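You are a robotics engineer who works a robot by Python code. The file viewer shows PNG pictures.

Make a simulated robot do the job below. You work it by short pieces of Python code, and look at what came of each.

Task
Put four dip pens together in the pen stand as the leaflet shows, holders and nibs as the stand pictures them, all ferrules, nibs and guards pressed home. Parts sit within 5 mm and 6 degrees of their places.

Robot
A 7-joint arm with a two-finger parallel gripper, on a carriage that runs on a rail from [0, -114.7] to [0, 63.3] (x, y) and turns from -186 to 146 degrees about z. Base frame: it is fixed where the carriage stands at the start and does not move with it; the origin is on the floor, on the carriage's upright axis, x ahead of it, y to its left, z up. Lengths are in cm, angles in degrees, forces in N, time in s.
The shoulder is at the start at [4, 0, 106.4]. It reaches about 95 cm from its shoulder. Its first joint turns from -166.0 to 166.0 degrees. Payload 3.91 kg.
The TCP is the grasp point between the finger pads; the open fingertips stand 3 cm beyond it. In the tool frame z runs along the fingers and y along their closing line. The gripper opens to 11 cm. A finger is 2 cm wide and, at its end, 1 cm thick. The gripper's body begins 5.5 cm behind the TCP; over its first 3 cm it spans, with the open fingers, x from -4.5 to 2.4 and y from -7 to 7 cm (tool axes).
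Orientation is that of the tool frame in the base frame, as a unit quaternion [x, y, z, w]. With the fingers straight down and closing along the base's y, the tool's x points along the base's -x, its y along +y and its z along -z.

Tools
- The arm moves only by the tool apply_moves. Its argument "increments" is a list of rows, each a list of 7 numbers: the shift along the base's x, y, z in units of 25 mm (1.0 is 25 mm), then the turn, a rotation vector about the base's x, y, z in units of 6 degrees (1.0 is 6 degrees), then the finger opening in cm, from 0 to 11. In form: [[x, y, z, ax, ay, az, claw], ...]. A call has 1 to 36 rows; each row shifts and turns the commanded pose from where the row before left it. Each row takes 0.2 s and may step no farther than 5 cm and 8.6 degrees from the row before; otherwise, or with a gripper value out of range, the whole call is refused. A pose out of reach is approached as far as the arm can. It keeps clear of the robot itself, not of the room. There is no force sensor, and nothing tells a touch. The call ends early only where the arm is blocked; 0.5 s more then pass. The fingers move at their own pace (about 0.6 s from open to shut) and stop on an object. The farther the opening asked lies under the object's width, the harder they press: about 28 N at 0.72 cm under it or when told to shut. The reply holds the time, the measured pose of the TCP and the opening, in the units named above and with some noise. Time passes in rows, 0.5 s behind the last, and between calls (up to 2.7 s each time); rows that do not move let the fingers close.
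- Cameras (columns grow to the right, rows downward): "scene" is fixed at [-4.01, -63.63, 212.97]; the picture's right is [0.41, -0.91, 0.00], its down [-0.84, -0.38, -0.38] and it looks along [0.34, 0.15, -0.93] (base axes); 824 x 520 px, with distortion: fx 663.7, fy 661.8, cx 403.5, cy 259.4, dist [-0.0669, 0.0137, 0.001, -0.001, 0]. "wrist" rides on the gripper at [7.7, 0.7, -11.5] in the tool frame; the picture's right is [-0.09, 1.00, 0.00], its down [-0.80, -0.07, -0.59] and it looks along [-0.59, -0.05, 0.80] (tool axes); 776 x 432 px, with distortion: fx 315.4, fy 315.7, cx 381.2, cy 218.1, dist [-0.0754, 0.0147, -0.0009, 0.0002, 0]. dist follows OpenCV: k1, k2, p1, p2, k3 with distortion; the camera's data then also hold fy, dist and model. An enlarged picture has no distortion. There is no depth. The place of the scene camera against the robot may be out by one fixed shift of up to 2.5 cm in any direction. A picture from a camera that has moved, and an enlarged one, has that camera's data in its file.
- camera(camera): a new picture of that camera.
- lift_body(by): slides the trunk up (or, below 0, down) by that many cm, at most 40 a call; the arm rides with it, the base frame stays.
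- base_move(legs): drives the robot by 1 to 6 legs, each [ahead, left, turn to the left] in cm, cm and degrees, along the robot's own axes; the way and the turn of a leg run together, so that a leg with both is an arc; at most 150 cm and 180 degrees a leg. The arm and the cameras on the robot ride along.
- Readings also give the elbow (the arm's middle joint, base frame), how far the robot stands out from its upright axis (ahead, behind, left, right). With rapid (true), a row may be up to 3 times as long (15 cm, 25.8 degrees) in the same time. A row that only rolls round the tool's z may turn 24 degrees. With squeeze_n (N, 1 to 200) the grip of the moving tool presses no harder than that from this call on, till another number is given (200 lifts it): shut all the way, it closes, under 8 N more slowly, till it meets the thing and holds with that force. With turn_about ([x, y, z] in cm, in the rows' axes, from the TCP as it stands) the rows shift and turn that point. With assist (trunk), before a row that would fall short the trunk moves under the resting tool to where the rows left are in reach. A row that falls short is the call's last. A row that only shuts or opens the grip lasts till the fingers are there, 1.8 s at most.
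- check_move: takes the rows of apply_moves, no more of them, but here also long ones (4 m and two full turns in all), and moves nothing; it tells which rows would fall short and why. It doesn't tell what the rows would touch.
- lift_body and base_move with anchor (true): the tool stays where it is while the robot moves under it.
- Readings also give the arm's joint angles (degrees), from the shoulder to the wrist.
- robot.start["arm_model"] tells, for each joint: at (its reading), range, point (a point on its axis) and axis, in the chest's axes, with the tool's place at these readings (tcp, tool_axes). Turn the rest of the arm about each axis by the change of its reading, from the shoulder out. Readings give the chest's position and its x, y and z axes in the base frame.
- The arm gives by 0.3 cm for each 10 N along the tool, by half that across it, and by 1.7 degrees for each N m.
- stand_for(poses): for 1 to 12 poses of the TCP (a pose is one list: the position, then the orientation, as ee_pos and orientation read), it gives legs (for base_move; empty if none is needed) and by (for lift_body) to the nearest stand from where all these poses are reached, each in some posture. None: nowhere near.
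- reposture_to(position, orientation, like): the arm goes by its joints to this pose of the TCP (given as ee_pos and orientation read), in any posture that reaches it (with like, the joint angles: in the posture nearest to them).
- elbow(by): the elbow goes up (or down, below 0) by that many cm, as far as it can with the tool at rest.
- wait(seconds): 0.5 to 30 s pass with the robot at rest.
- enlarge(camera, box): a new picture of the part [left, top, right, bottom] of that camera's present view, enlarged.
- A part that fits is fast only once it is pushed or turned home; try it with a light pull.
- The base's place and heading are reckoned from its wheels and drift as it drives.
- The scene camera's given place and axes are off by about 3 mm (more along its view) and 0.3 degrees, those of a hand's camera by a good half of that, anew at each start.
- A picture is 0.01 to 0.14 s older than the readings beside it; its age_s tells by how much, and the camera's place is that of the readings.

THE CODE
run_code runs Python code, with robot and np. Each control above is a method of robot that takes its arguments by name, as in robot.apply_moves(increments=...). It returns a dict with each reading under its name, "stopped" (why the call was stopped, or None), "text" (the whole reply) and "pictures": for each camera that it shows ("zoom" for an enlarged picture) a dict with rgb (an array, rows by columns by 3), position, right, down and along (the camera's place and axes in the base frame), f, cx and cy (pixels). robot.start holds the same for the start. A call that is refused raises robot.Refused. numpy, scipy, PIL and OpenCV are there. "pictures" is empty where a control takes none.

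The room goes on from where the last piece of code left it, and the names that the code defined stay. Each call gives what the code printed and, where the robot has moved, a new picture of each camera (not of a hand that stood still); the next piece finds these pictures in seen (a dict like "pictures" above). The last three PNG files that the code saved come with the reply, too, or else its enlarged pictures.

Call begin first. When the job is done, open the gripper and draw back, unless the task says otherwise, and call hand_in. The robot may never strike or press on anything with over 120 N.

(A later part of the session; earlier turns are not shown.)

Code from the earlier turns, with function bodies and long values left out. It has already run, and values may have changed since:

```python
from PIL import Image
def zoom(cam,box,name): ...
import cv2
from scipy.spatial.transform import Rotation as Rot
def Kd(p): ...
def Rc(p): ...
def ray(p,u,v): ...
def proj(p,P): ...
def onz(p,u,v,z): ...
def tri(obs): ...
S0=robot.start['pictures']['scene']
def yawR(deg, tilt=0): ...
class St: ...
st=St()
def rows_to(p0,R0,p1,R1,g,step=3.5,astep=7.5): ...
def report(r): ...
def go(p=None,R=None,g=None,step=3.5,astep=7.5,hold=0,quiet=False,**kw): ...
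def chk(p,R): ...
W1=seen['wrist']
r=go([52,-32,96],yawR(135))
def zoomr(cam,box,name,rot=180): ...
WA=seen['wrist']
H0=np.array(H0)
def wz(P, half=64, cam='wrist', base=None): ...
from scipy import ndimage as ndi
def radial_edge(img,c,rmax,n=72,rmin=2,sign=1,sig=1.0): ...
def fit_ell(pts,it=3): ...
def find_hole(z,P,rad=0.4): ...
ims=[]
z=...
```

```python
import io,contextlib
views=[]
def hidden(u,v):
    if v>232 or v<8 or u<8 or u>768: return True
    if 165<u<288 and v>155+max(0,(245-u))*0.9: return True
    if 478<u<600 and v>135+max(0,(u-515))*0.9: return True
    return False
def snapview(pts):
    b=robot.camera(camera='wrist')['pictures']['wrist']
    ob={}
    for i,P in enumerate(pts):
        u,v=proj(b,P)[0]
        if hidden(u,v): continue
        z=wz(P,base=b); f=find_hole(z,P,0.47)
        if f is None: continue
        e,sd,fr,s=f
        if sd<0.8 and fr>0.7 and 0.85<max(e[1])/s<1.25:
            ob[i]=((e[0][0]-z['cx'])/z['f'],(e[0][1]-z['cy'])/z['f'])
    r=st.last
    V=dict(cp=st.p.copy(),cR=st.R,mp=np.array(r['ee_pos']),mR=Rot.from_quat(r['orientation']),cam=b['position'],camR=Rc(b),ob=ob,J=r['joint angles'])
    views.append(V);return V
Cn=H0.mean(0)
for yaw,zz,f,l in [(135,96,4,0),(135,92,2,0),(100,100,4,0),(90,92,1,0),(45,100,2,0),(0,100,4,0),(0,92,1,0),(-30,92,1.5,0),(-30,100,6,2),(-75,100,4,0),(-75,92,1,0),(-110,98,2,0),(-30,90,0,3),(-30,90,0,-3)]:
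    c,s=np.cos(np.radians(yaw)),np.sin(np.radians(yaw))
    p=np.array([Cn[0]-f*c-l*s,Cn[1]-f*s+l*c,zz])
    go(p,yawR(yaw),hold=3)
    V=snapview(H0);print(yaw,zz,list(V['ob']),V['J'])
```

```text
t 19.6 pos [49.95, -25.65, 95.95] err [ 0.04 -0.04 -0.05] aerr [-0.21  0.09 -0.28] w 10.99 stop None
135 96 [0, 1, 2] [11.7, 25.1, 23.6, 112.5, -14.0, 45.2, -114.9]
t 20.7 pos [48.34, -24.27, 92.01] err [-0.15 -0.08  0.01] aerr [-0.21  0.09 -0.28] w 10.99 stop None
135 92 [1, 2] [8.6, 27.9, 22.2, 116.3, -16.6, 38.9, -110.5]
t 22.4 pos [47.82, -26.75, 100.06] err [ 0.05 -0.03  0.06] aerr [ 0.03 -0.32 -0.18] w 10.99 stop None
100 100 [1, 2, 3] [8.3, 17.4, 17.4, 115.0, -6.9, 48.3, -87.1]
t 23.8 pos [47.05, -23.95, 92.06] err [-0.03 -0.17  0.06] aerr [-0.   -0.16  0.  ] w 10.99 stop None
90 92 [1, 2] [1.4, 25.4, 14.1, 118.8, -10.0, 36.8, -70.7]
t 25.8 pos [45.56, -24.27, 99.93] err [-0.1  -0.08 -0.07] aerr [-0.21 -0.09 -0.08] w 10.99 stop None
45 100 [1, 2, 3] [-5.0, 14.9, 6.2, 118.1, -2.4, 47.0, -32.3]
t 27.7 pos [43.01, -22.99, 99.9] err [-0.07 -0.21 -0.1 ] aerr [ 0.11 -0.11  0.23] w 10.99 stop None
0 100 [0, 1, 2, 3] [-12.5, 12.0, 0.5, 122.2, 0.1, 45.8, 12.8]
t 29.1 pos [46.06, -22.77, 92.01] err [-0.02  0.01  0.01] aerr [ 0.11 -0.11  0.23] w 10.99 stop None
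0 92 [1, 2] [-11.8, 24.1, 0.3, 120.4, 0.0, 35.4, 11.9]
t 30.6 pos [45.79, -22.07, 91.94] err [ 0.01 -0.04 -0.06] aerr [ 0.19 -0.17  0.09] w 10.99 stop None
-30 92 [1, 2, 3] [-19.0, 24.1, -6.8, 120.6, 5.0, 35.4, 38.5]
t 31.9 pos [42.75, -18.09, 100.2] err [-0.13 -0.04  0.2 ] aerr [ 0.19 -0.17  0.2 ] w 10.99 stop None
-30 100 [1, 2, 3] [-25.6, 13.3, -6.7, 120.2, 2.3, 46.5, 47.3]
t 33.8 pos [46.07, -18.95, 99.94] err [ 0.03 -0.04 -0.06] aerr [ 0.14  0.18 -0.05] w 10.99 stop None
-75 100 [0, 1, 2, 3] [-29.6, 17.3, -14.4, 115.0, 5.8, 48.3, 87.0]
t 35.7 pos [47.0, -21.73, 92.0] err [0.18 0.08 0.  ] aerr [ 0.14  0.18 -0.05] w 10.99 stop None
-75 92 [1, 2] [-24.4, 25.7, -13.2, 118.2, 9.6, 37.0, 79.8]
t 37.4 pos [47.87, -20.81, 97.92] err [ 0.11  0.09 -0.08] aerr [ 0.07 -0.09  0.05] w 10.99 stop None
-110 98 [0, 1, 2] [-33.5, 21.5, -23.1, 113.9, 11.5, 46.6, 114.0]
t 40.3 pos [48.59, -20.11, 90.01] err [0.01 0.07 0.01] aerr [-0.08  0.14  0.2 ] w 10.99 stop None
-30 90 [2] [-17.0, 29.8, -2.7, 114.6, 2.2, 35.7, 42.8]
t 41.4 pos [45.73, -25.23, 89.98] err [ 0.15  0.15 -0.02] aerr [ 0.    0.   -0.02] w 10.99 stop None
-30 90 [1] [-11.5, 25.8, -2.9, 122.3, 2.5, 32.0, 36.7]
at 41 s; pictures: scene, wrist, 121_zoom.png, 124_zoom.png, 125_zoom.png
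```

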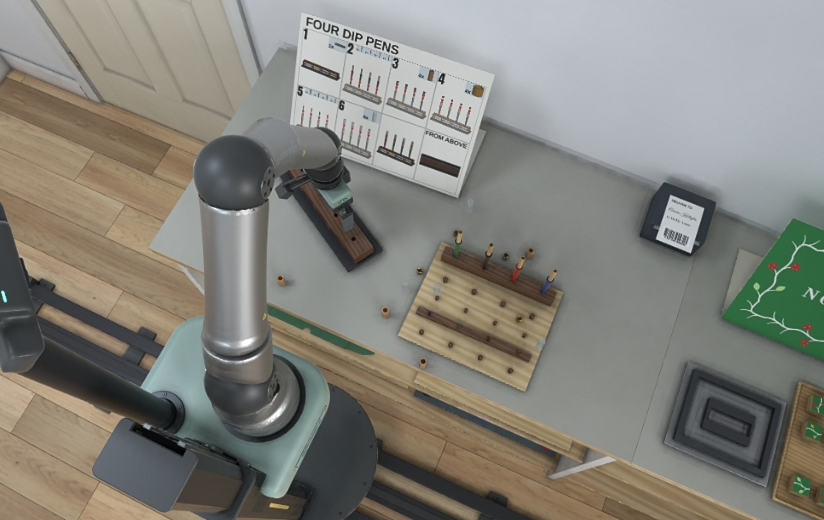

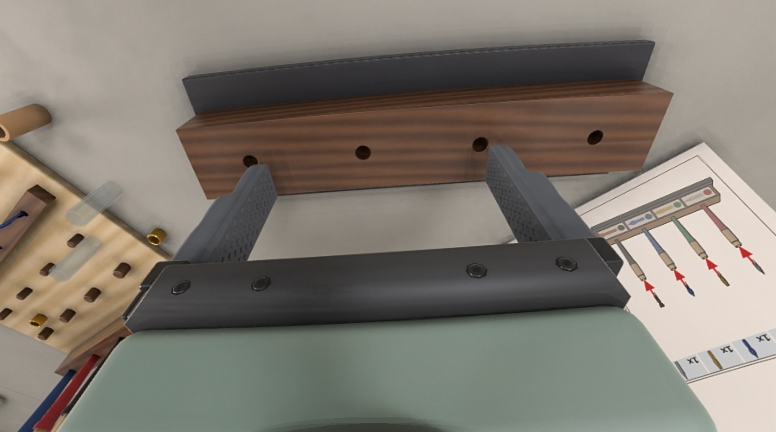

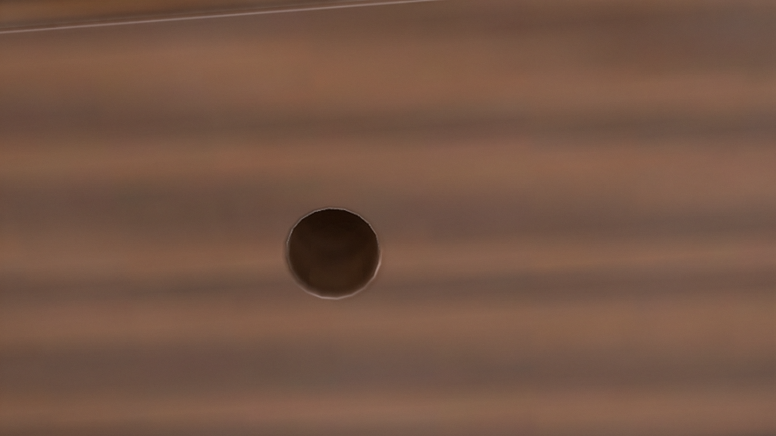

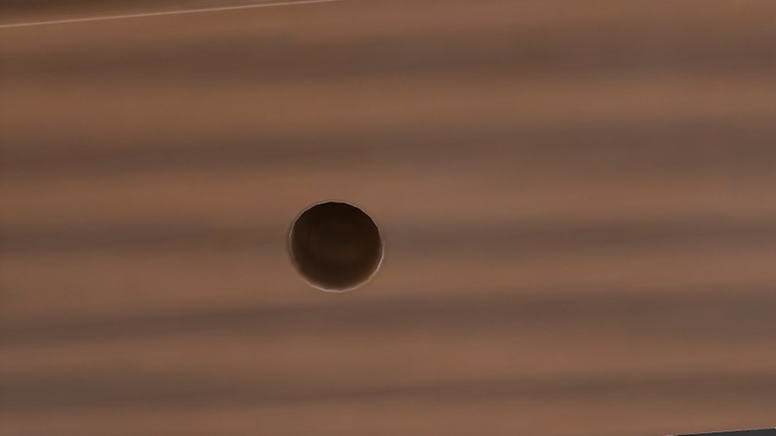

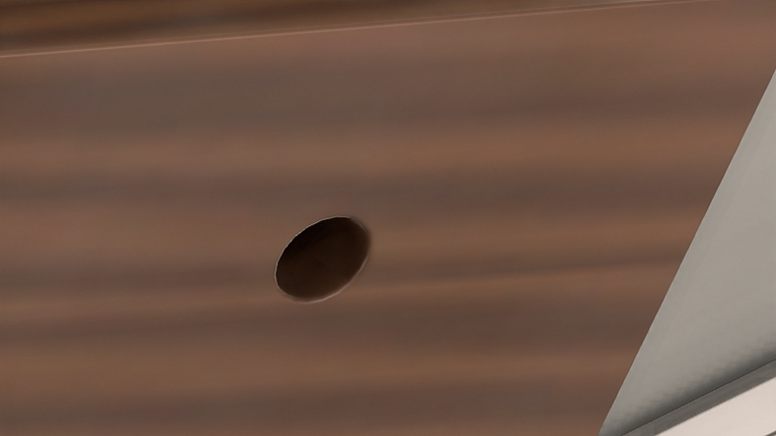

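```python
from scipy.optimize import least_squares
# nominal mount from the given data
Ts=[];Rs=[]
for V in views:
    Ts.append(V['mR'].inv().apply(V['cam']-V['mp'])); Rs.append(V['camR']@V['mR'].as_matrix())
T0=np.mean(Ts,0);print(T0,np.std(Ts,0));RC0=Rot.from_matrix(np.array(Rs)).mean();print(RC0.as_matrix())
def fitcal(w,wr,verbose=True):
    def res(x):
        T=T0+x[:3];RC=Rot.from_rotvec(x[3:6],degrees=True)*RC0;H=x[6:].reshape(-1,3);o=[]
        for V in views:
            p=V['cp']*(1-w)+V['mp']*w
            R=Rot.from_rotvec((V['mR']*V['cR'].inv()).as_rotvec()*wr)*V['cR']
            for i,(a,b) in V['ob'].items():
                X=RC.apply(R.inv().apply(H[i]-p)-T)
                o+= [X[0]-a*X[2],X[1]-b*X[2]]
        return np.r_[o,x[:3]/0.2*0.03,x[3:6]/0.2*0.03]
    s=least_squares(res,np.r_[np.zeros(6),H0.ravel()])
    print(w,wr,'rms',s.fun[:-6].std().round(4),s.x[:6]);
    return s
for w,wr in [(0,0),(1,1),(0.5,0.5),(1,0),(0,1),(0.3,0)]: s=fitcal(w,wr)
s=fitcal(0,0);H=s.x[6:].reshape(-1,3);print(H,np.linalg.norm(np.diff(H,axis=0),axis=1))
k=0
for V in views:
    n=2*len(V['ob']);print(s.fun[k:k+n].round(3));k+=n
```

```text
[  7.717   0.649 -11.4  ] [0.093 0.113 0.068]
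[[-0.088  0.996 -0.001]
 [-0.801 -0.071 -0.595]
 [-0.592 -0.052  0.804]]
0 0 rms 0.0431 [-0.02   0.282 -0.    -0.122  0.018  0.298]
1 1 rms 0.0495 [-0.182 -0.1    0.021  0.065 -0.707 -0.089]
0.5 0.5 rms 0.0349 [-0.099  0.088  0.03  -0.027 -0.346  0.103]
1 0 rms 0.062 [-0.179 -0.109  0.     0.01  -0.799  0.283]
0 1 rms 0.0437 [-0.034  0.286 -0.141 -0.065  0.107 -0.084]
0.3 0 rms 0.0404 [-0.068  0.163 -0.    -0.082 -0.228  0.294]
0 0 rms 0.0431 [-0.02   0.282 -0.    -0.122  0.018  0.298]
[[ 41.832 -31.994  84.222]
 [ 45.265 -26.095  84.211]
 [ 48.702 -20.203  84.252]
 [ 52.11  -14.315  84.219]] [6.825 6.821 6.803]
[ 0.104  0.042  0.076  0.01   0.064 -0.017]
[0.034 0.073 0.052 0.046]
[-0.02   0.035 -0.025  0.062 -0.008  0.057]
[-0.026 -0.028 -0.006  0.028]
[-0.041  0.017 -0.063  0.029 -0.056 -0.   ]
[ 0.006  0.047 -0.029  0.017 -0.024  0.033 -0.014  0.006]
[-0.063 -0.074 -0.051 -0.068]
[-0.023  0.019 -0.055  0.049 -0.066  0.023]
[ 0.026 -0.001  0.033  0.015  0.061 -0.028]
[-0.018 -0.039 -0.021 -0.044 -0.02  -0.023 -0.046 -0.029]
[ 0.028 -0.001  0.017  0.01 ]
[ 0.048 -0.063  0.029 -0.071  0.029 -0.084]
[ 0.013 -0.068]
[0.064 0.021]
at 41 s; pictures: none, as the robot has not moved
```

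```python
import time
s=fitcal(0.4,0.4);H=s.x[6:].reshape(-1,3);print(H,np.linalg.norm(np.diff(H,axis=0),axis=1))
CT=T0+s.x[:3];CR=Rot.from_rotvec(s.x[3:6],degrees=True)*RC0
def posenow(w=0.4):
    r=st.last;mp=np.array(r['ee_pos']);mR=Rot.from_quat(r['orientation'])
    return st.p*(1-w)+mp*w, Rot.from_rotvec((mR*st.R.inv()).as_rotvec()*w)*st.R
def fix(pic):
    p,R=posenow();q=dict(pic);q['position']=p+R.apply(CT);M=(CR*R.inv()).as_matrix()
    q['right'],q['down'],q['along']=M;q['tp']=p;q['tR']=R;q['cp']=st.p.copy();q['cR']=st.R
    return q
def shot(): return fix(robot.camera(camera='wrist')['pictures']['wrist'])
def wz(P,half=64,base=None):
    base=base or shot()
    u,v=proj(base,P)[0]
    h,w=base['rgb'].shape[:2];hv=half*h/w
    u=np.clip(u,half,w-half);v=np.clip(v,hv,h-hv)
    return fix(robot.enlarge(camera='wrist',box=[int(u-half),int(v-hv),int(u+half),int(v+hv)])['pictures']['zoom'])
def wbox(box): return fix(robot.enlarge(camera='wrist',box=box)['pictures']['zoom'])
def save(p,name): Image.fromarray(p['rgb'] if isinstance(p,dict) else p).save(name)
go([45,-25,106],yawR(0))
go([36,-62,104],yawR(0),hold=3)
A1=shot();za=wbox([230,10,530,180]);save(za,'z1.png')
zb=wbox([260,110,500,245]);save(zb,'z2.png')
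```

```text
0.4 0.4 rms 0.0345 [-0.083  0.127  0.028 -0.046 -0.274  0.142]
[[ 41.885 -31.937  84.379]
 [ 45.293 -26.079  84.375]
 [ 48.707 -20.237  84.406]
 [ 52.094 -14.389  84.403]] [6.778 6.767 6.757]
t 42.9 pos [44.83, -24.86, 106.07] err [-0.17  0.14  0.07] aerr [-0.23 -0.23  0.  ] w 10.99 stop None
t 45.7 pos [35.92, -61.74, 103.99] err [-0.08  0.26 -0.01] aerr [-0.23 -0.23 -0.11] w 10.99 stop None
at 46 s; pictures: scene, wrist, z1.png, z2.png
```

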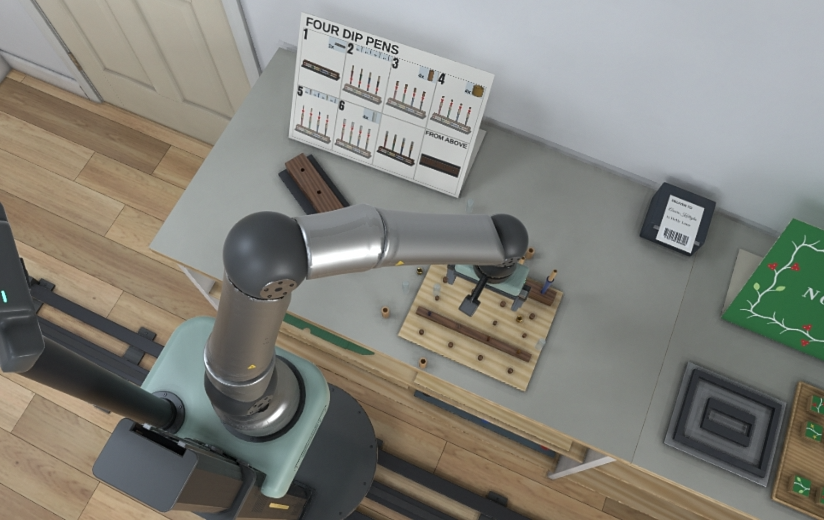

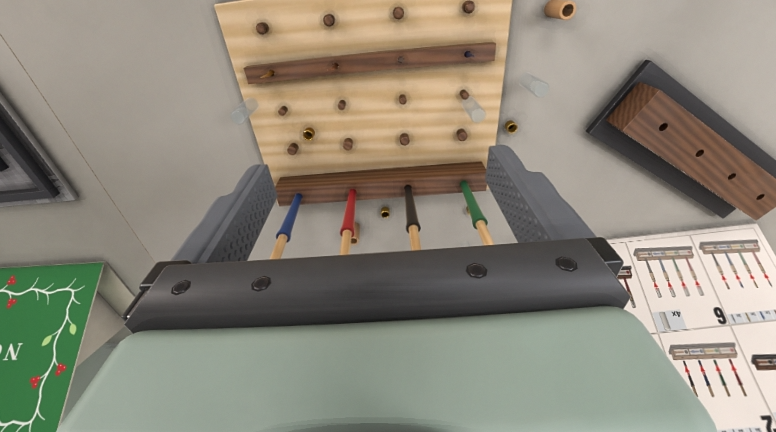

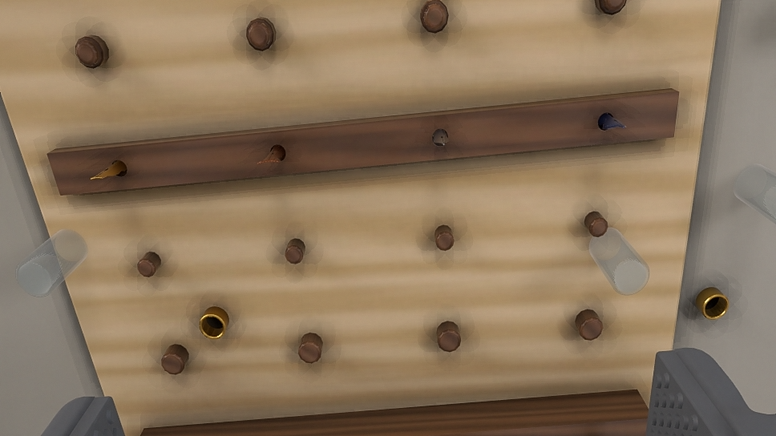

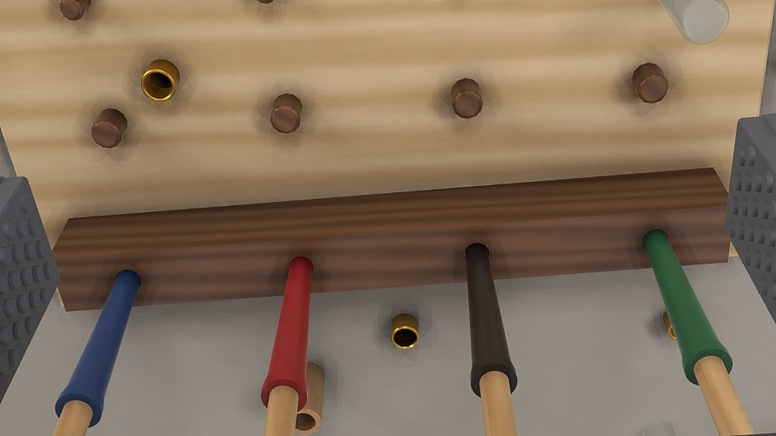

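```python
go([48,-62,106],yawR(0),hold=3)
A2=shot();zc=wbox([230,40,530,210]);save(zc,'z1.png')
zd=wbox([290,120,490,232]);save(zd,'z2.png')
```

```text
t 47.3 pos [47.95, -61.9, 105.86] err [-0.05  0.1  -0.14] aerr [-0.23 -0.23 -0.11] w 10.99 stop None
at 47 s; pictures: scene, wrist, z1.png, z2.png
```

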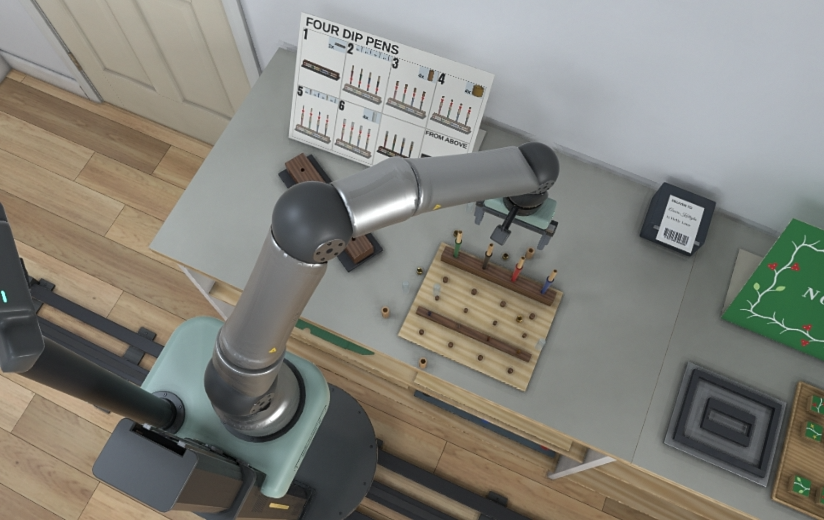

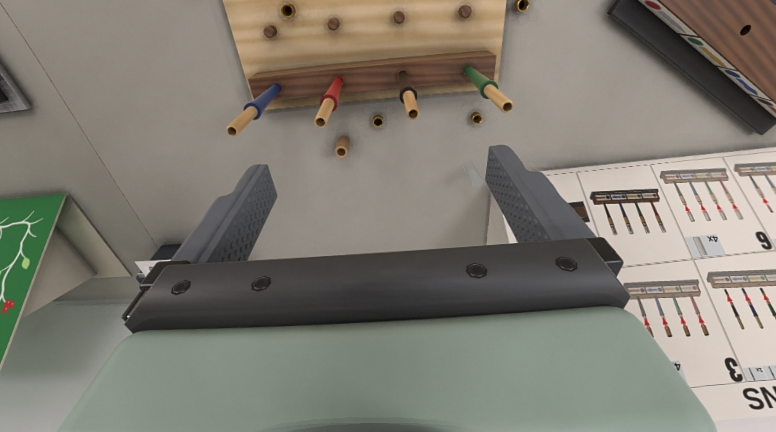

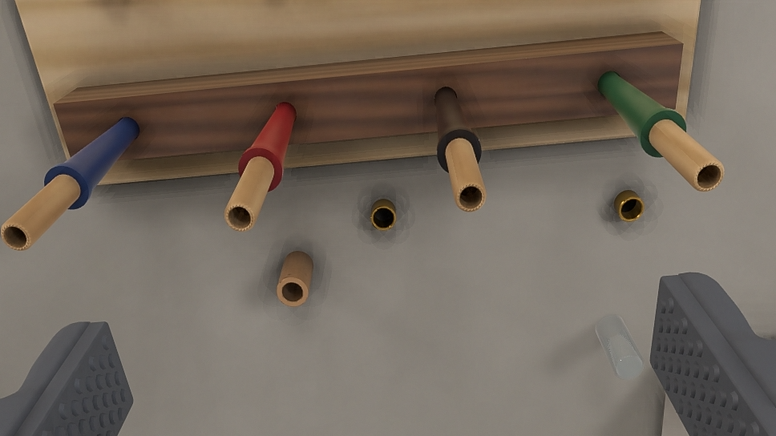

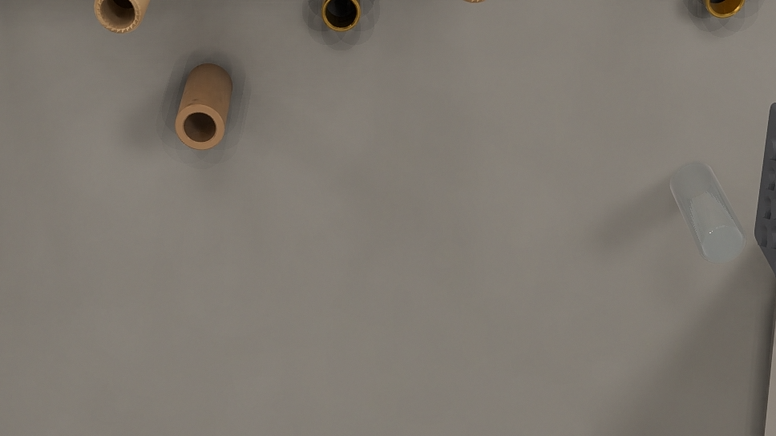

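```python
def T(n,*o):
    P,e=tri(o);print(n,P,e);return P
T('red shoulder',(zb,284,392),(zc,260,168))
T('black shoulder',(zb,494,377),(zc,459,151))
T('red base',(zb,301,266),(zc,285,114))
T('black base',(zb,477,253),(zc,446,98))
T('f3',(zb,404,338),(zc,383,218))
T('cork4',(zb,307,419),(zc,292,292))
T('f4',(A1,308,135),(A2,289,10))
T('peg',(A1,405,141),(A2,399,18))
for n,a,b in [('blue',(15,237),(229,191)),('red',(239,216),(281,199)),('black',(470,196),(335,194)),('green',(709,176),(397,189))]:
    T(n,(zc,*a),(W1,*b))
zs=[wbox([200,80,328,152]),wbox([300,70,428,142]),wbox([400,60,528,132])]
for i,z in enumerate(zs): save(z,f'z{i+1}.png')
```

```text
red shoulder [ 47.55  -66.048  91.154] [array([-0.2,  0. ]), array([ 0.2, -0. ])]
black shoulder [ 47.589 -59.519  91.056] [array([-0.,  0.]), array([ 0., -0.])]
red base [ 47.584 -66.05   83.686] [array([ 0.1, -0. ]), array([-0.1,  0. ])]
black base [ 47.507 -59.525  83.803] [array([ 0.2, -0. ]), array([-0.2,  0. ])]
f3 [ 53.125 -62.596  81.017] [array([ 0.5, -0. ]), array([-0.4,  0. ])]
cork4 [ 55.633 -67.051  82.94 ] [array([-1.9,  0.3]), array([ 1.7, -0.2])]
f4 [ 40.929 -70.204  81.762] [array([ 1. , -0.1]), array([-1.1,  0.1])]
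peg [ 42.607 -59.556  81.723] [array([-0.,  0.]), array([ 0., -0.])]
blue [ 50.835 -76.824  86.521] [array([14.2,  2.1]), array([-4. , -0.3])]
red [ 48.316 -66.295  93.785] [array([6.3, 3.6]), array([-1.8, -0.9])]
black [ 47.684 -59.56   95.012] [array([-2.4, -2.6]), array([0.7, 0.6])]
green [ 47.603 -52.919  95.166] [array([-2.8, -3.9]), array([0.7, 1. ])]
at 47 s; pictures: z1.png, z2.png, z3.png
```

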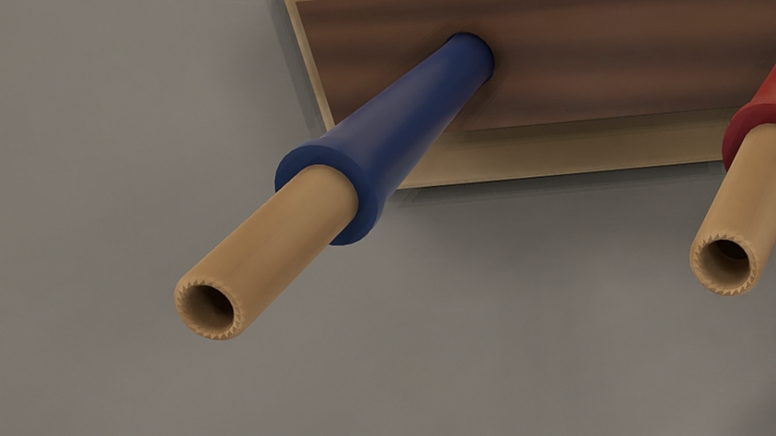

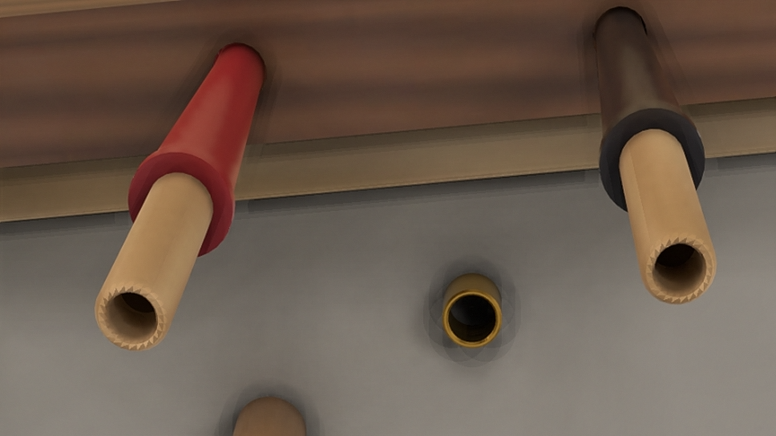

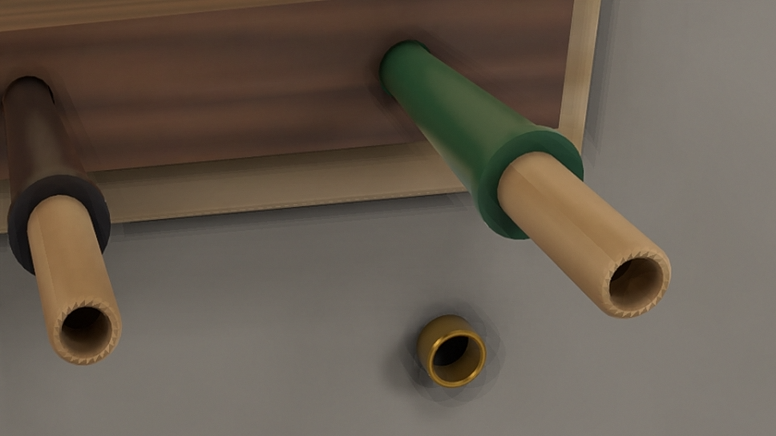

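```python
def sample(img,uv):
    return np.stack([ndi.map_coordinates(img[...,c],[uv[...,1],uv[...,0]],order=1,mode='nearest') for c in range(img.shape[2])],-1)
def fitcirc(z,P,r,band=0.12,sign=0,arc=None,n=90,iters=(1.0,0.5,0.35),fixr=False,sig=0.008,chan=None):
    # horizontal circle at height P[2]; sign=+1: brighter outward; arc=(a0,a1) degrees, 0 = away from the camera
    img=z['rgb'].astype(float); P=np.array(P,float)
    if chan is not None: img=(img@np.array(chan,float))[...,None]
    a0=np.arctan2(*(P-z['position'])[[1,0]])
    th=a0+(np.linspace(0,2*np.pi,n,endpoint=False) if arc is None else np.radians(np.linspace(*arc,n)))
    D=np.c_[np.cos(th),np.sin(th),0*th]
    for k in iters:
        dr=0.002; rr=np.arange(r-band*k-0.03,r+band*k+0.03,dr)
        Q=P+D[:,None,:]*rr[None,:,None]
        uv=proj(z,Q.reshape(-1,3)).reshape(len(th),len(rr),2)
        g=ndi.gaussian_filter1d(sample(img,uv),sig/dr,axis=1,order=1)
        g=np.linalg.norm(g,axis=2) if sign==0 else g.mean(2)*sign
        g[:,:15]=-1e9;g[:,-15:]=-1e9
        i=g.argmax(1);E=Q[np.arange(len(th)),i,:2]
        f=lambda x:np.linalg.norm(E-x[:2],axis=1)-(r if fixr else x[2])
        s=least_squares(f,np.r_[P[:2],r],loss='cauchy',f_scale=0.006)
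        P[:2]=s.x[:2]; r=r if fixr else s.x[2]
    res=f(s.x);inl=abs(res)<0.015
    return dict(P=P,r=r,inl=inl.mean(),sd=res[inl].std() if inl.any() else 9,E=np.c_[E,np.full(len(E),P[2])])
def drawc(z,P,r,im=None,col=(0,255,0),n=40):
    im=z['rgb'].copy() if im is None else im
    t=np.linspace(0,2*np.pi,n,endpoint=False)
    for u,v in proj(z,np.array(P)+r*np.c_[np.cos(t),np.sin(t),0*t]):
        if 0<=u<im.shape[1]-1 and 0<=v<im.shape[0]-1: im[int(round(v)),int(round(u))]=col
    return im
def crop(z,P,im=None,h=90,k=2):
    im=z['rgb'] if im is None else im
    u,v=np.round(proj(z,P)[0]).astype(int);pad=np.pad(im,((h+400,h+400),(h+400,h+400),(0,0)))
    c=pad[v+400:v+400+2*h,u+400:u+400+2*h]
    return cv2.resize(c,None,fx=k,fy=k,interpolation=cv2.INTER_CUBIC)
def mosaic(ims,name,cols=4):
    ims=list(ims)
    while len(ims)%cols and len(ims)>cols: ims.append(np.zeros_like(ims[0]))
    Image.fromarray(np.vstack([np.hstack(ims[i:i+cols]) for i in range(0,len(ims),cols)])).save(name)
HT={k:onz(zc,*uv,95.0) for k,uv in dict(blue=(15,237),red=(239,216),black=(470,196),green=(709,176)).items()}
ims=[];b=shot()
for k,P in HT.items():
    z=wz(P,base=b);f=fitcirc(z,P,0.4,arc=(-100,100),band=0.08);f2=fitcirc(z,f['P'],0.27,sign=1,band=0.08)
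    print(k,f['P'],f['r'],f['inl'],f['sd'],'|',f2['P'],f2['r'],f2['inl'],f2['sd'])
    ims.append(crop(z,P,drawc(z,f2['P'],f2['r'],drawc(z,f['P'],f['r'])),60,3))
for k,P,r in [('f3',onz(zc,383,218,81),0.45),('f2',onz(zc,630,208,81),0.45),('c4',onz(zc,292,292,83),0.45)]:
    z=wz(P,base=b);f2=fitcirc(z,P,r,sign=1,band=0.1);f=fitcirc(z,f2['P'],0.55 if k[0]=='f' else 0.72,arc=(-100,100),band=0.08)
    print(k,f['P'],f['r'],f['inl'],f['sd'],'|',f2['P'],f2['r'],f2['inl'],f2['sd'])
    ims.append(crop(z,P,drawc(z,f2['P'],f2['r'],drawc(z,f['P'],f['r'])),60,3))
mosaic(ims,'z1.png')
```

```text
blue [ 47.872 -72.959  95.   ] 0.3460951008112465 0.6555555555555556 0.005996441049928916 | [ 47.848 -72.907  95.   ] 0.3254067928499615 0.8222222222222222 0.005038842501689477
red [ 47.829 -66.189  95.   ] 0.32711730390601423 0.7222222222222222 0.004336411992110244 | [ 47.835 -66.19   95.   ] 0.32202483698344797 0.8666666666666667 0.005615367192803817
black [ 47.813 -59.481  95.   ] 0.32539016071412163 0.8333333333333334 0.0027840102049688773 | [ 47.817 -59.477  95.   ] 0.3205517331570707 0.9777777777777777 0.0054622588552394255
green [ 47.794 -52.799  95.   ] 0.35394517639544754 0.8 0.006303987763735685 | [ 47.791 -52.766  95.   ] 0.3245586891810601 0.9777777777777777 0.0039920281160684724
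f3 [ 53.121 -62.568  81.   ] 0.4760056368743854 1.0 0.0024210068103039492 | [ 53.108 -62.569  81.   ] 0.4856819256785917 0.8666666666666667 0.005730082931767704
f2 [ 53.663 -50.896  81.   ] 0.49892241538453536 0.7777777777777778 0.006666629978929393 | [ 53.682 -50.899  81.   ] 0.48237619125881687 0.7666666666666667 0.00492557581389862
c4 [ 55.586 -67.109  83.   ] 0.7525045066230226 0.9333333333333333 0.006113479992117175 | [ 55.611 -67.117  83.   ] 0.4902031630002927 1.0 0.0030877024551330856
at 47 s; pictures: z1.png
```

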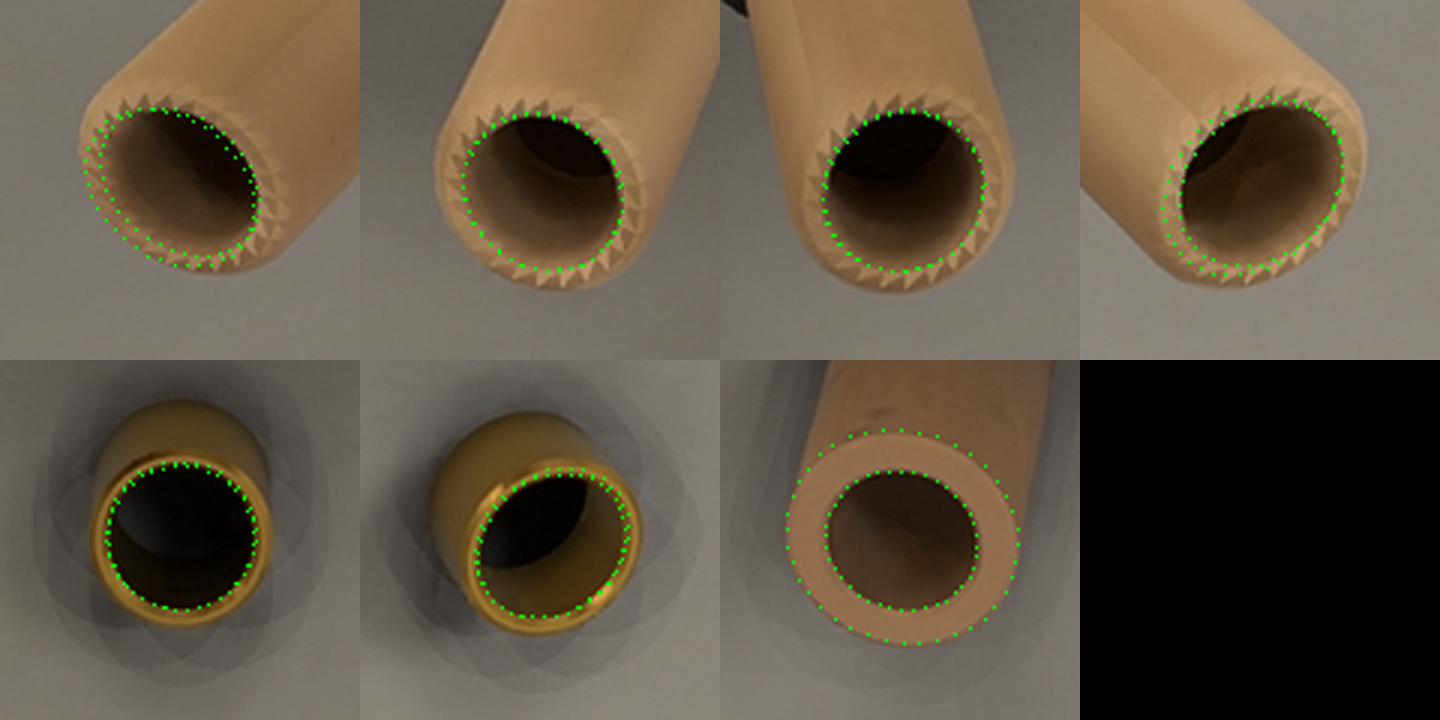

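```python
# first enlarged scene pictures (data printed earlier)
def sz(f,cx,cy): 
    d={k:S0[k] for k in ['position','right','down','along']};d.update(f=f,cx=cx,cy=cy);return d
SZ3=sz(2129.2,632.8,386.3);SZ2=sz(1837.2,212.0,124.1)
obs=[(SZ3,472,320,H[0]),(SZ3,416,244,H[1]),(SZ3,361,170,H[2]),(SZ3,308,98,H[3]),(SZ2,370,48,HT['green']),(SZ2,456,84,HT['black']),(SZ2,544,120,HT['red']),(SZ2,633,157,HT['blue']),(SZ2,495,114,[53.11,-62.57,81]),(SZ2,566,99,[55.6,-67.11,83])]
def shifted(p,d): q=dict(p);q['position']=p['position']+d;return q
s=least_squares(lambda d:np.concatenate([proj(shifted(p,d),P)[0]-[u,v] for p,u,v,P in obs]),np.zeros(3))
SD=s.x;print(SD,s.fun.round(1))
S2=shifted(SZ2,SD);S3=shifted(SZ3,SD);S0s=shifted(S0,SD)
F=dict(H0=H[0],H1=H[1],H2=H[2],H3=H[3],**{k:v for k,v in HT.items()})
F['c1']=onz(S3,237,446,83);F['c2']=onz(S2,161,264,83);F['c3']=onz(S2,266,406,83);F['c4']=np.array([55.6,-67.11,83])
F['f1']=onz(S2,256,155,81);F['f2']=np.array([53.68,-50.9,81]);F['f3']=np.array([53.11,-62.57,81]);F['f4']=onz(S2,533,288,81.7)
for k,v in F.items(): print(k,v)
print('f1',onz(A1,512,128,81),'c2',onz(A1,568,10,83))
print('leaf',onz(S0s,289,137,80),onz(S0s,458,196,80),onz(A2,490,186,80))
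print('g',onz(S2,218,212,80),onz(S2,304,218,80.7),onz(S2,590,368,80.7),onz(zd,691,182,80))
```

```text
[-1.608 -1.292 -0.112] [ 0.5  0.2 -0.   0.9  0.2  1.5 -0.2  2.7 -4.2 -0.6 -1.1 -0.5  1.1 -0.3
  4.1 -0.9 -0.1 -1.7 -0.5 -1.5]
H0 [ 41.885 -31.937  84.379]
H1 [ 45.293 -26.079  84.375]
H2 [ 48.707 -20.237  84.406]
H3 [ 52.094 -14.389  84.403]
blue [ 47.843 -72.902  95.   ]
red [ 47.782 -66.192  95.   ]
black [ 47.768 -59.492  95.   ]
green [ 47.773 -52.763  95.   ]
c1 [ 28.052 -21.519  83.   ]
c2 [ 30.716 -44.431  83.   ]
c3 [ 24.125 -55.791  83.   ]
c4 [ 55.6  -67.11  83.  ]
f1 [ 42.243 -47.091  81.   ]
f2 [ 53.68 -50.9   81.  ]
f3 [ 53.11 -62.57  81.  ]
f4 [ 40.741 -70.23   81.7  ]
f1 [ 42.27  -47.296  81.   ] c2 [ 30.687 -44.554  83.   ]
leaf [60.889 -5.524 80.   ] [ 62.688 -47.629  80.   ] [ 63.666 -47.98   80.   ]
g [ 37.129 -46.185  80.   ] [ 39.149 -52.446  80.7  ] [ 37.057 -76.252  80.7  ] [ 60.384 -51.167  80.   ]
at 47 s; pictures: none, as the robot has not moved
```

```python
RAD={k:(0.47 if k[0]=='H' else 0.322 if k in HT else 0.485) for k in F}
V2=[]
def snap2(keys=None,show=None,minl=0.7):
    b=shot();ob={};rad={}
    for k in (keys or F):
        P=F[k]
        X=Rc(b)@(P-b['position'])
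        if X[2]<5 or abs(X[0]/X[2])>1.0 or abs(X[1]/X[2])>0.8: continue
        u,v=proj(b,P)[0]
        if hidden(u,v): continue
        z=wz(P,base=b)
        # coarse: darkest spot
        g=z['rgb'].astype(float).mean(2);s=z['f']/X[2];uu,vv=proj(z,P)[0]
        best=None
        for d in [(0,0),(.2,0),(-.2,0),(0,.2),(0,-.2)]:
            f=fitcirc(z,P+[*d,0],RAD[k],sign=1,band=0.16,n=60,iters=(1,0.6,0.3))
            sc=f['inl']-abs(f['r']/RAD[k]-1)*2
            if best is None or sc>best[0]: best=(sc,f)
            if sc>0.8: break
        f=best[1]
        if f['inl']>=minl and abs(f['r']/RAD[k]-1)<0.08:
            X=Rc(z)@(f['P']-z['position']);ob[k]=(X[0]/X[2],X[1]/X[2]);rad[k]=f['r']/X[2]
            if show is not None: show.append(crop(z,f['P'],drawc(z,f['P'],f['r']),60,2))
    r=st.last
    V=dict(cp=st.p.copy(),cR=st.R,mp=np.array(r['ee_pos']),mR=Rot.from_quat(r['orientation']),ob=ob,rad=rad,J=r['joint angles'])
    V2.append(V);return V
t0=time.time()
for p,yaw in [((48,-62,106),0),((44,-62,102),0),((42,-53,104),0),((38,-45,108),0),((32,-45,104),-40),((46,-50,106),-80),((50,-58,103),-100),((48,-66,106),40),((48,-68,104),90),((42,-56,106),90),((36,-40,106),70),((40,-30,104),30),((36,-30,106),-30)]:
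    go(p,yawR(yaw),hold=3)
    V=snap2();print(yaw,list(V['ob']),V['J'])
print(time.time()-t0)
save(np.zeros((8,8,3),np.uint8),'z1.png')
```

```text
t 48.2 pos [47.96, -61.89, 105.85] err [-0.04  0.11 -0.15] aerr [-0.23 -0.23 -0.11] w 10.99 stop None
0 ['blue', 'red', 'black', 'green', 'c4', 'f2', 'f3'] [22.6, 25.4, -15.6, 92.1, 7.4, 63.4, -40.1]
t 49.3 pos [43.98, -61.92, 101.87] err [-0.02  0.08 -0.13] aerr [-0.23 -0.23 -0.11] w 10.99 stop None
0 ['red', 'black', 'c4', 'f1', 'f3', 'f4'] [24.2, 23.5, -15.9, 102.2, 7.6, 55.3, -43.1]
t 50.6 pos [41.96, -52.93, 103.95] err [-0.04  0.07 -0.05] aerr [-0.23 -0.23 -0.11] w 10.99 stop None
0 ['H0', 'H1', 'f2'] [16.0, 13.0, -14.6, 113.6, 4.0, 53.8, -32.5]
t 51.9 pos [37.97, -44.7, 107.96] err [-0.03  0.3  -0.04] aerr [-0.23 -0.23 -0.11] w 10.99 stop None
0 ['H0', 'H1', 'H2', 'H3', 'f1', 'f2'] [9.5, 0.0, -11.3, 122.2, -0.1, 57.7, -20.7]
t 53.8 pos [31.9, -44.76, 104.06] err [-0.1   0.24  0.06] aerr [-0.19 -0.18  0.01] w 10.99 stop None
-40 ['H0', 'H1', 'c2', 'c3', 'f1', 'f2'] [12.3, -4.9, -12.0, 134.5, -1.4, 50.1, 16.6]
t 55.7 pos [45.93, -49.76, 105.98] err [-0.07  0.24 -0.02] aerr [-0.16 -0.01  0.14] w 10.99 stop None
-80 ['c3', 'c4', 'f1', 'f2', 'f3', 'f4'] [11.4, 14.6, -13.6, 107.7, 3.9, 58.0, 53.3]
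t 57.0 pos [50.04, -57.9, 102.82] err [ 0.04  0.1  -0.18] aerr [ 0.1   0.24 -0.14] w 10.99 stop None
-100 ['c3', 'c4', 'f3', 'f4'] [16.0, 27.1, -17.9, 95.1, 9.3, 59.5, 63.3]
t 61.5 pos [47.9, -65.9, 106.02] err [-0.1   0.1   0.02] aerr [-0.11 -0.04  0.13] w 10.99 stop None
40 ['H0', 'blue', 'red', 'black', 'c2', 'c4', 'f1', 'f2', 'f3'] [43.7, 28.2, 8.4, 86.9, -4.4, 65.2, -74.6]
t 63.6 pos [47.69, -67.75, 103.87] err [-0.31  0.25 -0.13] aerr [ 0.08  0.08 -0.08] w 10.99 stop None
90 ['c3', 'c4', 'f2', 'f4'] [51.7, 31.9, 18.0, 85.6, -10.5, 64.3, -121.7]
t 65.1 pos [41.84, -55.86, 105.9] err [-0.16  0.14 -0.1 ] aerr [ 0.08  0.08 -0.08] w 10.99 stop None
90 ['black', 'green', 'c2', 'c3', 'f1', 'f3'] [50.4, 13.9, 20.9, 109.3, -5.9, 57.9, -116.9]
t 66.9 pos [35.83, -39.87, 105.91] err [-0.17  0.13 -0.09] aerr [ 0.41  0.01 -0.11] w 10.99 stop None
70 ['H0', 'H1', 'c2', 'f1', 'f2'] [40.9, -3.9, 25.6, 129.6, 2.5, 54.1, -86.6]
t 68.9 pos [39.7, -30.01, 103.98] err [-0.3  -0.01 -0.02] aerr [ 0.06 -0.22  0.13] w 10.99 stop None
30 ['H0', 'H1', 'H2', 'f1', 'f2'] [31.1, 3.0, 35.2, 126.6, -2.2, 50.7, -24.6]
t 71.2 pos [35.92, -29.85, 105.95] err [-0.08  0.15 -0.05] aerr [0.   0.   0.09] w 10.99 stop None
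-30 ['H0', 'H1', 'H2', 'H3', 'c2', 'f1'] [31.3, -5.8, 33.1, 130.9, 4.0, 54.0, 29.4]
126.62942028045654
at 71 s; pictures: scene, wrist, z1.png
```

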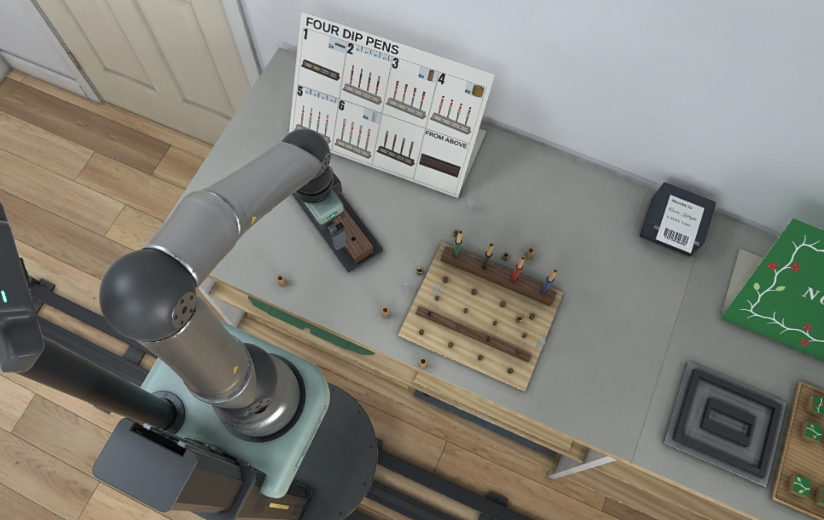

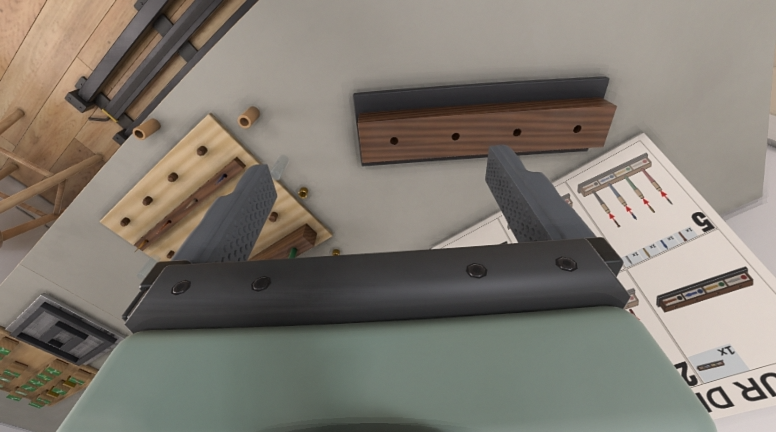

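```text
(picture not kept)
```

```python
for V in views:
    V['ob']={(f'H{i}' if isinstance(i,int) else i):v for i,v in V['ob'].items()}
ALL=views+V2
def BA(ALL,w=0.4,sp=0.05,sr=0.12,so=0.0004,verbose=True):
    keys=[k for k in F if sum(k in V['ob'] for V in ALL)>=2]
    n=len(keys);m=len(ALL)
    base=[(V['cp']*(1-w)+V['mp']*w,(Rot.from_rotvec((V['mR']*V['cR'].inv()).as_rotvec()*w)*V['cR'])) for V in ALL]
    Bp=np.array([b[0] for b in base]);BR=Rot.concatenate([b[1] for b in base])
    vi=[];ki=[];ab=[]
    for j,V in enumerate(ALL):
        for k,v in V['ob'].items():
            if k in keys: vi.append(j);ki.append(keys.index(k));ab.append(v)
    vi=np.array(vi);ki=np.array(ki);ab=np.array(ab)
    def res(x):
        Tt=T0+x[:3];RC=Rot.from_rotvec(x[3:6],degrees=True)*RC0;P=x[6:6+3*n].reshape(-1,3);d=x[6+3*n:].reshape(-1,6)
        R=Rot.from_rotvec(d[:,3:].copy(),degrees=True)*BR
        X=RC.apply(R[vi].inv().apply(P[ki]-(Bp+d[:,:3])[vi])-Tt)
        e=(X[:,:2]/X[:,2:]-ab)/so
        e=np.sign(e)*np.sqrt(2*4*(np.sqrt(1+e*e/4)-1))
        return np.r_[e.ravel(),(d[:,:3]/sp).ravel(),(d[:,3:]/sr).ravel(),x[:3]/0.2,x[3:6]/0.25]
    s=least_squares(res,np.r_[np.zeros(6),np.array([F[k] for k in keys]).ravel(),np.zeros(6*m)])
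    x=s.x;d=x[6+3*n:].reshape(-1,6);cov=np.linalg.inv(s.jac.T@s.jac)
    if verbose: print('w',w,'cost',round(s.cost,1),'obs rms',s.fun[:2*len(vi)].std().round(2),'mount',T0+x[:3],x[3:6],'sd',np.sqrt(np.diag(cov))[:6],'dstd',d.std(0))
    return dict(CT=T0+x[:3],CR=Rot.from_rotvec(x[3:6],degrees=True)*RC0,P=dict(zip(keys,x[6:6+3*n].reshape(-1,3))),d=d,sd=dict(zip(keys,np.sqrt(np.diag(cov))[6:6+3*n].reshape(-1,3))),e=s.fun[:2*len(vi)].reshape(-1,2),vi=vi,ki=ki,keys=keys)
for w in [0,0.25,0.5,0.75,1]: B=BA(ALL,w)
B=BA(ALL,0.0,sp=0.1,sr=0.2)
for k,v in B['P'].items(): print(k,v,B['sd'][k])
for V,d in zip(ALL,B['d']): print(V['cp'].round(0),len(V['ob']),d.round(2),'| meas',(V['mp']-V['cp']).round(2),(V['mR']*V['cR'].inv()).as_rotvec(degrees=True).round(2))
```

```text
w 0 cost 64.3 obs rms 0.36 mount [  7.749   0.82  -11.357] [ 0.101 -0.267  0.116] sd [0.025 0.023 0.2   0.05  0.046 0.048] dstd [0.052 0.048 0.027 0.084 0.076 0.08 ]
w 0.25 cost 40.8 obs rms 0.31 mount [  7.728   0.808 -11.371] [ 0.076 -0.258  0.083] sd [0.025 0.023 0.2   0.05  0.046 0.048] dstd [0.04  0.038 0.018 0.061 0.058 0.066]
w 0.5 cost 31.3 obs rms 0.28 mount [  7.706   0.795 -11.378] [ 0.051 -0.249  0.05 ] sd [0.025 0.023 0.2   0.05  0.046 0.048] dstd [0.035 0.034 0.017 0.046 0.049 0.057]
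w 0.75 cost 36.1 obs rms 0.29 mount [  7.684   0.783 -11.378] [ 0.025 -0.24   0.016] sd [0.024 0.023 0.2   0.05  0.046 0.048] dstd [0.038 0.038 0.025 0.045 0.053 0.056]
w 1 cost 55.0 obs rms 0.32 mount [  7.662   0.77  -11.372] [-0.001 -0.23  -0.017] sd [0.025 0.023 0.2   0.05  0.046 0.048] dstd [0.048 0.047 0.036 0.059 0.068 0.062]
w 0.0 cost 25.4 obs rms 0.24 mount [  7.759   0.826 -11.392] [ 0.118 -0.252  0.102] sd [0.038 0.037 0.2   0.072 0.073 0.077] dstd [0.06  0.055 0.036 0.088 0.071 0.095]
H0 [ 41.855 -31.991  84.296] [0.027 0.028 0.206]
H1 [ 45.295 -26.103  84.306] [0.027 0.027 0.207]
H2 [ 48.725 -20.225  84.332] [0.031 0.031 0.208]
H3 [ 52.144 -14.363  84.354] [0.042 0.04  0.212]
blue [ 47.643 -72.657  95.695] [0.057 0.057 0.217]
red [ 47.622 -66.121  95.728] [0.053 0.046 0.217]
black [ 47.612 -59.599  95.727] [0.051 0.042 0.221]
green [ 47.567 -53.109  95.811] [0.077 0.097 0.289]
c2 [ 30.675 -44.634  83.143] [0.037 0.037 0.207]
c3 [ 24.137 -56.009  83.141] [0.052 0.048 0.209]
c4 [ 55.635 -67.183  83.106] [0.053 0.05  0.21 ]
f1 [ 42.355 -47.187  80.898] [0.034 0.033 0.207]
f2 [ 53.824 -50.878  80.84 ] [0.039 0.036 0.21 ]
f3 [ 53.245 -62.642  80.827] [0.049 0.045 0.211]
f4 [ 40.995 -70.414  81.652] [0.057 0.052 0.21 ]
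[ 50. -26.  96.] 3 [ 0.02 -0.05  0.02 -0.14  0.05 -0.16] | meas [ 0.04 -0.04 -0.05] [-0.21  0.09 -0.28]
[ 48. -24.  92.] 2 [-0.05  0.02 -0.02 -0.04  0.05 -0.09] | meas [-0.15 -0.08  0.01] [-0.21  0.09 -0.28]
[ 48. -27. 100.] 3 [ 0.07 -0.04  0.06  0.05 -0.11  0.01] | meas [ 0.05 -0.03  0.06] [ 0.03 -0.32 -0.18]
[ 47. -24.  92.] 2 [ 0.03 -0.07  0.09  0.06 -0.07  0.24] | meas [-0.03 -0.17  0.06] [-0.   -0.16  0.  ]
[ 46. -24. 100.] 3 [ 0.07 -0.06 -0.04 -0.12 -0.05 -0.12] | meas [-0.1  -0.08 -0.07] [-0.21 -0.09 -0.08]
[ 43. -23. 100.] 4 [ 0.01 -0.08 -0.03 -0.06 -0.02  0.06] | meas [-0.07 -0.21 -0.1 ] [ 0.11 -0.11  0.23]
[ 46. -23.  92.] 2 [-0.04 -0.06 -0.01 -0.08  0.05  0.13] | meas [-0.02  0.01  0.01] [ 0.11 -0.11  0.23]
[ 46. -22.  92.] 3 [ 0.04 -0.09 -0.03  0.02 -0.05 -0.01] | meas [ 0.01 -0.04 -0.06] [ 0.19 -0.17  0.09]
[ 43. -18. 100.] 3 [-0.03 -0.    0.05 -0.01  0.02  0.07] | meas [-0.13 -0.04  0.2 ] [ 0.19 -0.17  0.2 ]
[ 46. -19. 100.] 4 [-0.03  0.01 -0.07  0.01  0.05 -0.11] | meas [ 0.03 -0.04 -0.06] [ 0.14  0.18 -0.05]
[ 47. -22.  92.] 2 [ 0.04 -0.02 -0.01 -0.01 -0.02  0.03] | meas [0.18 0.08 0.  ] [ 0.14  0.18 -0.05]
[ 48. -21.  98.] 3 [ 0.05  0.06 -0.02  0.1  -0.07  0.02] | meas [ 0.11  0.09 -0.08] [ 0.07 -0.09  0.05]
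[ 49. -20.  90.] 1 [-0.01  0.03 -0.01  0.01  0.01  0.  ] | meas [0.01 0.07 0.01] [-0.08  0.14  0.2 ]
[ 46. -25.  90.] 1 [ 0.09  0.03  0.02  0.01 -0.04  0.  ] | meas [ 0.15  0.15 -0.02] [ 0.    0.   -0.02]
[ 48. -62. 106.] 7 [ 0.08 -0.08 -0.02 -0.05 -0.06 -0.04] | meas [-0.04  0.11 -0.15] [-0.23 -0.23 -0.11]
[ 44. -62. 102.] 6 [ 0.08 -0.03 -0.01 -0.05 -0.03 -0.08] | meas [-0.02  0.08 -0.13] [-0.23 -0.23 -0.11]
[ 42. -53. 104.] 3 [ 0.05 -0.02 -0.02 -0.02 -0.02 -0.03] | meas [-0.04  0.07 -0.05] [-0.23 -0.23 -0.11]
[ 38. -45. 108.] 6 [-0.01  0.04  0.   -0.06  0.06 -0.  ] | meas [-0.03  0.3  -0.04] [-0.23 -0.23 -0.11]
[ 32. -45. 104.] 6 [-0.02 -0.01  0.05 -0.04 -0.06  0.05] | meas [-0.1   0.24  0.06] [-0.19 -0.18  0.01]
[ 46. -50. 106.] 6 [ 0.    0.06 -0.   -0.08 -0.02  0.08] | meas [-0.07  0.24 -0.02] [-0.16 -0.01  0.14]
[ 50. -58. 103.] 4 [ 0.   -0.   -0.02  0.23  0.03 -0.1 ] | meas [ 0.04  0.1  -0.18] [ 0.1   0.24 -0.14]
[ 48. -66. 106.] 9 [ 0.01 -0.01  0.03  0.03 -0.02  0.14] | meas [-0.1   0.1   0.02] [-0.11 -0.04  0.13]
[ 48. -68. 104.] 4 [-0.01  0.03 -0.05  0.05  0.18  0.05] | meas [-0.31  0.25 -0.13] [ 0.08  0.08 -0.08]
[ 42. -56. 106.] 6 [-0.13  0.12 -0.01 -0.02  0.08 -0.05] | meas [-0.16  0.14 -0.1 ] [ 0.08  0.08 -0.08]
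[ 36. -40. 106.] 5 [-0.11  0.06  0.02  0.26  0.17 -0.09] | meas [-0.17  0.13 -0.09] [ 0.41  0.01 -0.11]
[ 40. -30. 104.] 5 [-0.1   0.06  0.04  0.02 -0.07  0.2 ] | meas [-0.3  -0.01 -0.02] [ 0.06 -0.22  0.13]
[ 36. -30. 106.] 6 [-0.11  0.1   0.    0.03  0.08 -0.08] | meas [-0.08  0.15 -0.05] [0.   0.   0.09]
at 71 s; pictures: none, as the robot has not moved
```

```python
WMIX=0.55
B=BA(ALL,WMIX,sp=0.045,sr=0.08);CT=B['CT'];CR=B['CR']
for k,v in B['P'].items(): F[k]=v.copy();print(k,v)
def posenow(w=None):
    w=WMIX if w is None else w
    r=st.last;mp=np.array(r['ee_pos']);mR=Rot.from_quat(r['orientation'])
    return st.p*(1-w)+mp*w, Rot.from_rotvec((mR*st.R.inv()).as_rotvec()*w)*st.R
def tool2w(z,P): return z['tp']+z['tR'].apply(P)
def w2tool(z,P): return z['tR'].inv().apply(np.array(P)-z['tp'])
def mark(z,pts,im=None,col=(0,255,0),s=4):
    im=z['rgb'].copy() if im is None else im
    for u,v in proj(z,pts):
        u,v=int(round(u)),int(round(v));cv2.line(im,(u-s,v),(u+s,v),col,1);cv2.line(im,(u,v-s),(u,v+s),col,1)
    return im
go([42,-30,106],yawR(-30),g=6,hold=4);G6=wbox([270,110,500,238]);w6=st.last['gripper_width']
go(g=2,hold=4);G2=wbox([300,120,450,230]);w2=st.last['gripper_width']
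go(g=0,hold=4);G0=wbox([300,120,450,230]);w0=st.last['gripper_width']
for z,w,n in [(G6,w6,1),(G2,w2,2),(G0,w0,3)]:
    pts=[[x,s*w/2,zz] for s in (-1,1) for x in (-1,0,1) for zz in (3,0)]
    save(mark(z,tool2w(z,np.array(pts))),f'z{n}.png')
```

```text
w 0.55 cost 41.4 obs rms 0.32 mount [  7.705   0.788 -11.374] [ 0.051 -0.258  0.045] sd [0.021 0.02  0.2   0.04  0.037 0.039] dstd [0.037 0.036 0.018 0.032 0.036 0.046]
H0 [ 41.855 -31.979  84.284]
H1 [ 45.294 -26.104  84.294]
H2 [ 48.732 -20.237  84.309]
H3 [ 52.166 -14.371  84.312]
blue [ 47.602 -72.581  95.653]
red [ 47.587 -66.053  95.687]
black [ 47.585 -59.539  95.681]
green [ 47.557 -53.046  95.734]
c2 [ 30.683 -44.588  83.138]
c3 [ 24.142 -55.937  83.121]
c4 [ 55.571 -67.123  83.111]
f1 [ 42.339 -47.149  80.89 ]
f2 [ 53.787 -50.849  80.837]
f3 [ 53.191 -62.589  80.834]
f4 [ 40.955 -70.332  81.657]
t 72.5 pos [41.82, -29.72, 105.91] err [-0.18  0.28 -0.09] aerr [-0.06 -0.22  0.09] w 5.94 stop None
t 73.9 pos [41.81, -29.72, 105.91] err [-0.19  0.28 -0.09] aerr [-0.06 -0.22  0.09] w 2.02 stop None
t 75.3 pos [41.81, -29.72, 105.91] err [-0.19  0.28 -0.09] aerr [-0.06 -0.22  0.09] w 0.0 stop None
at 75 s; pictures: scene, wrist, z1.png, z2.png, z3.png
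```

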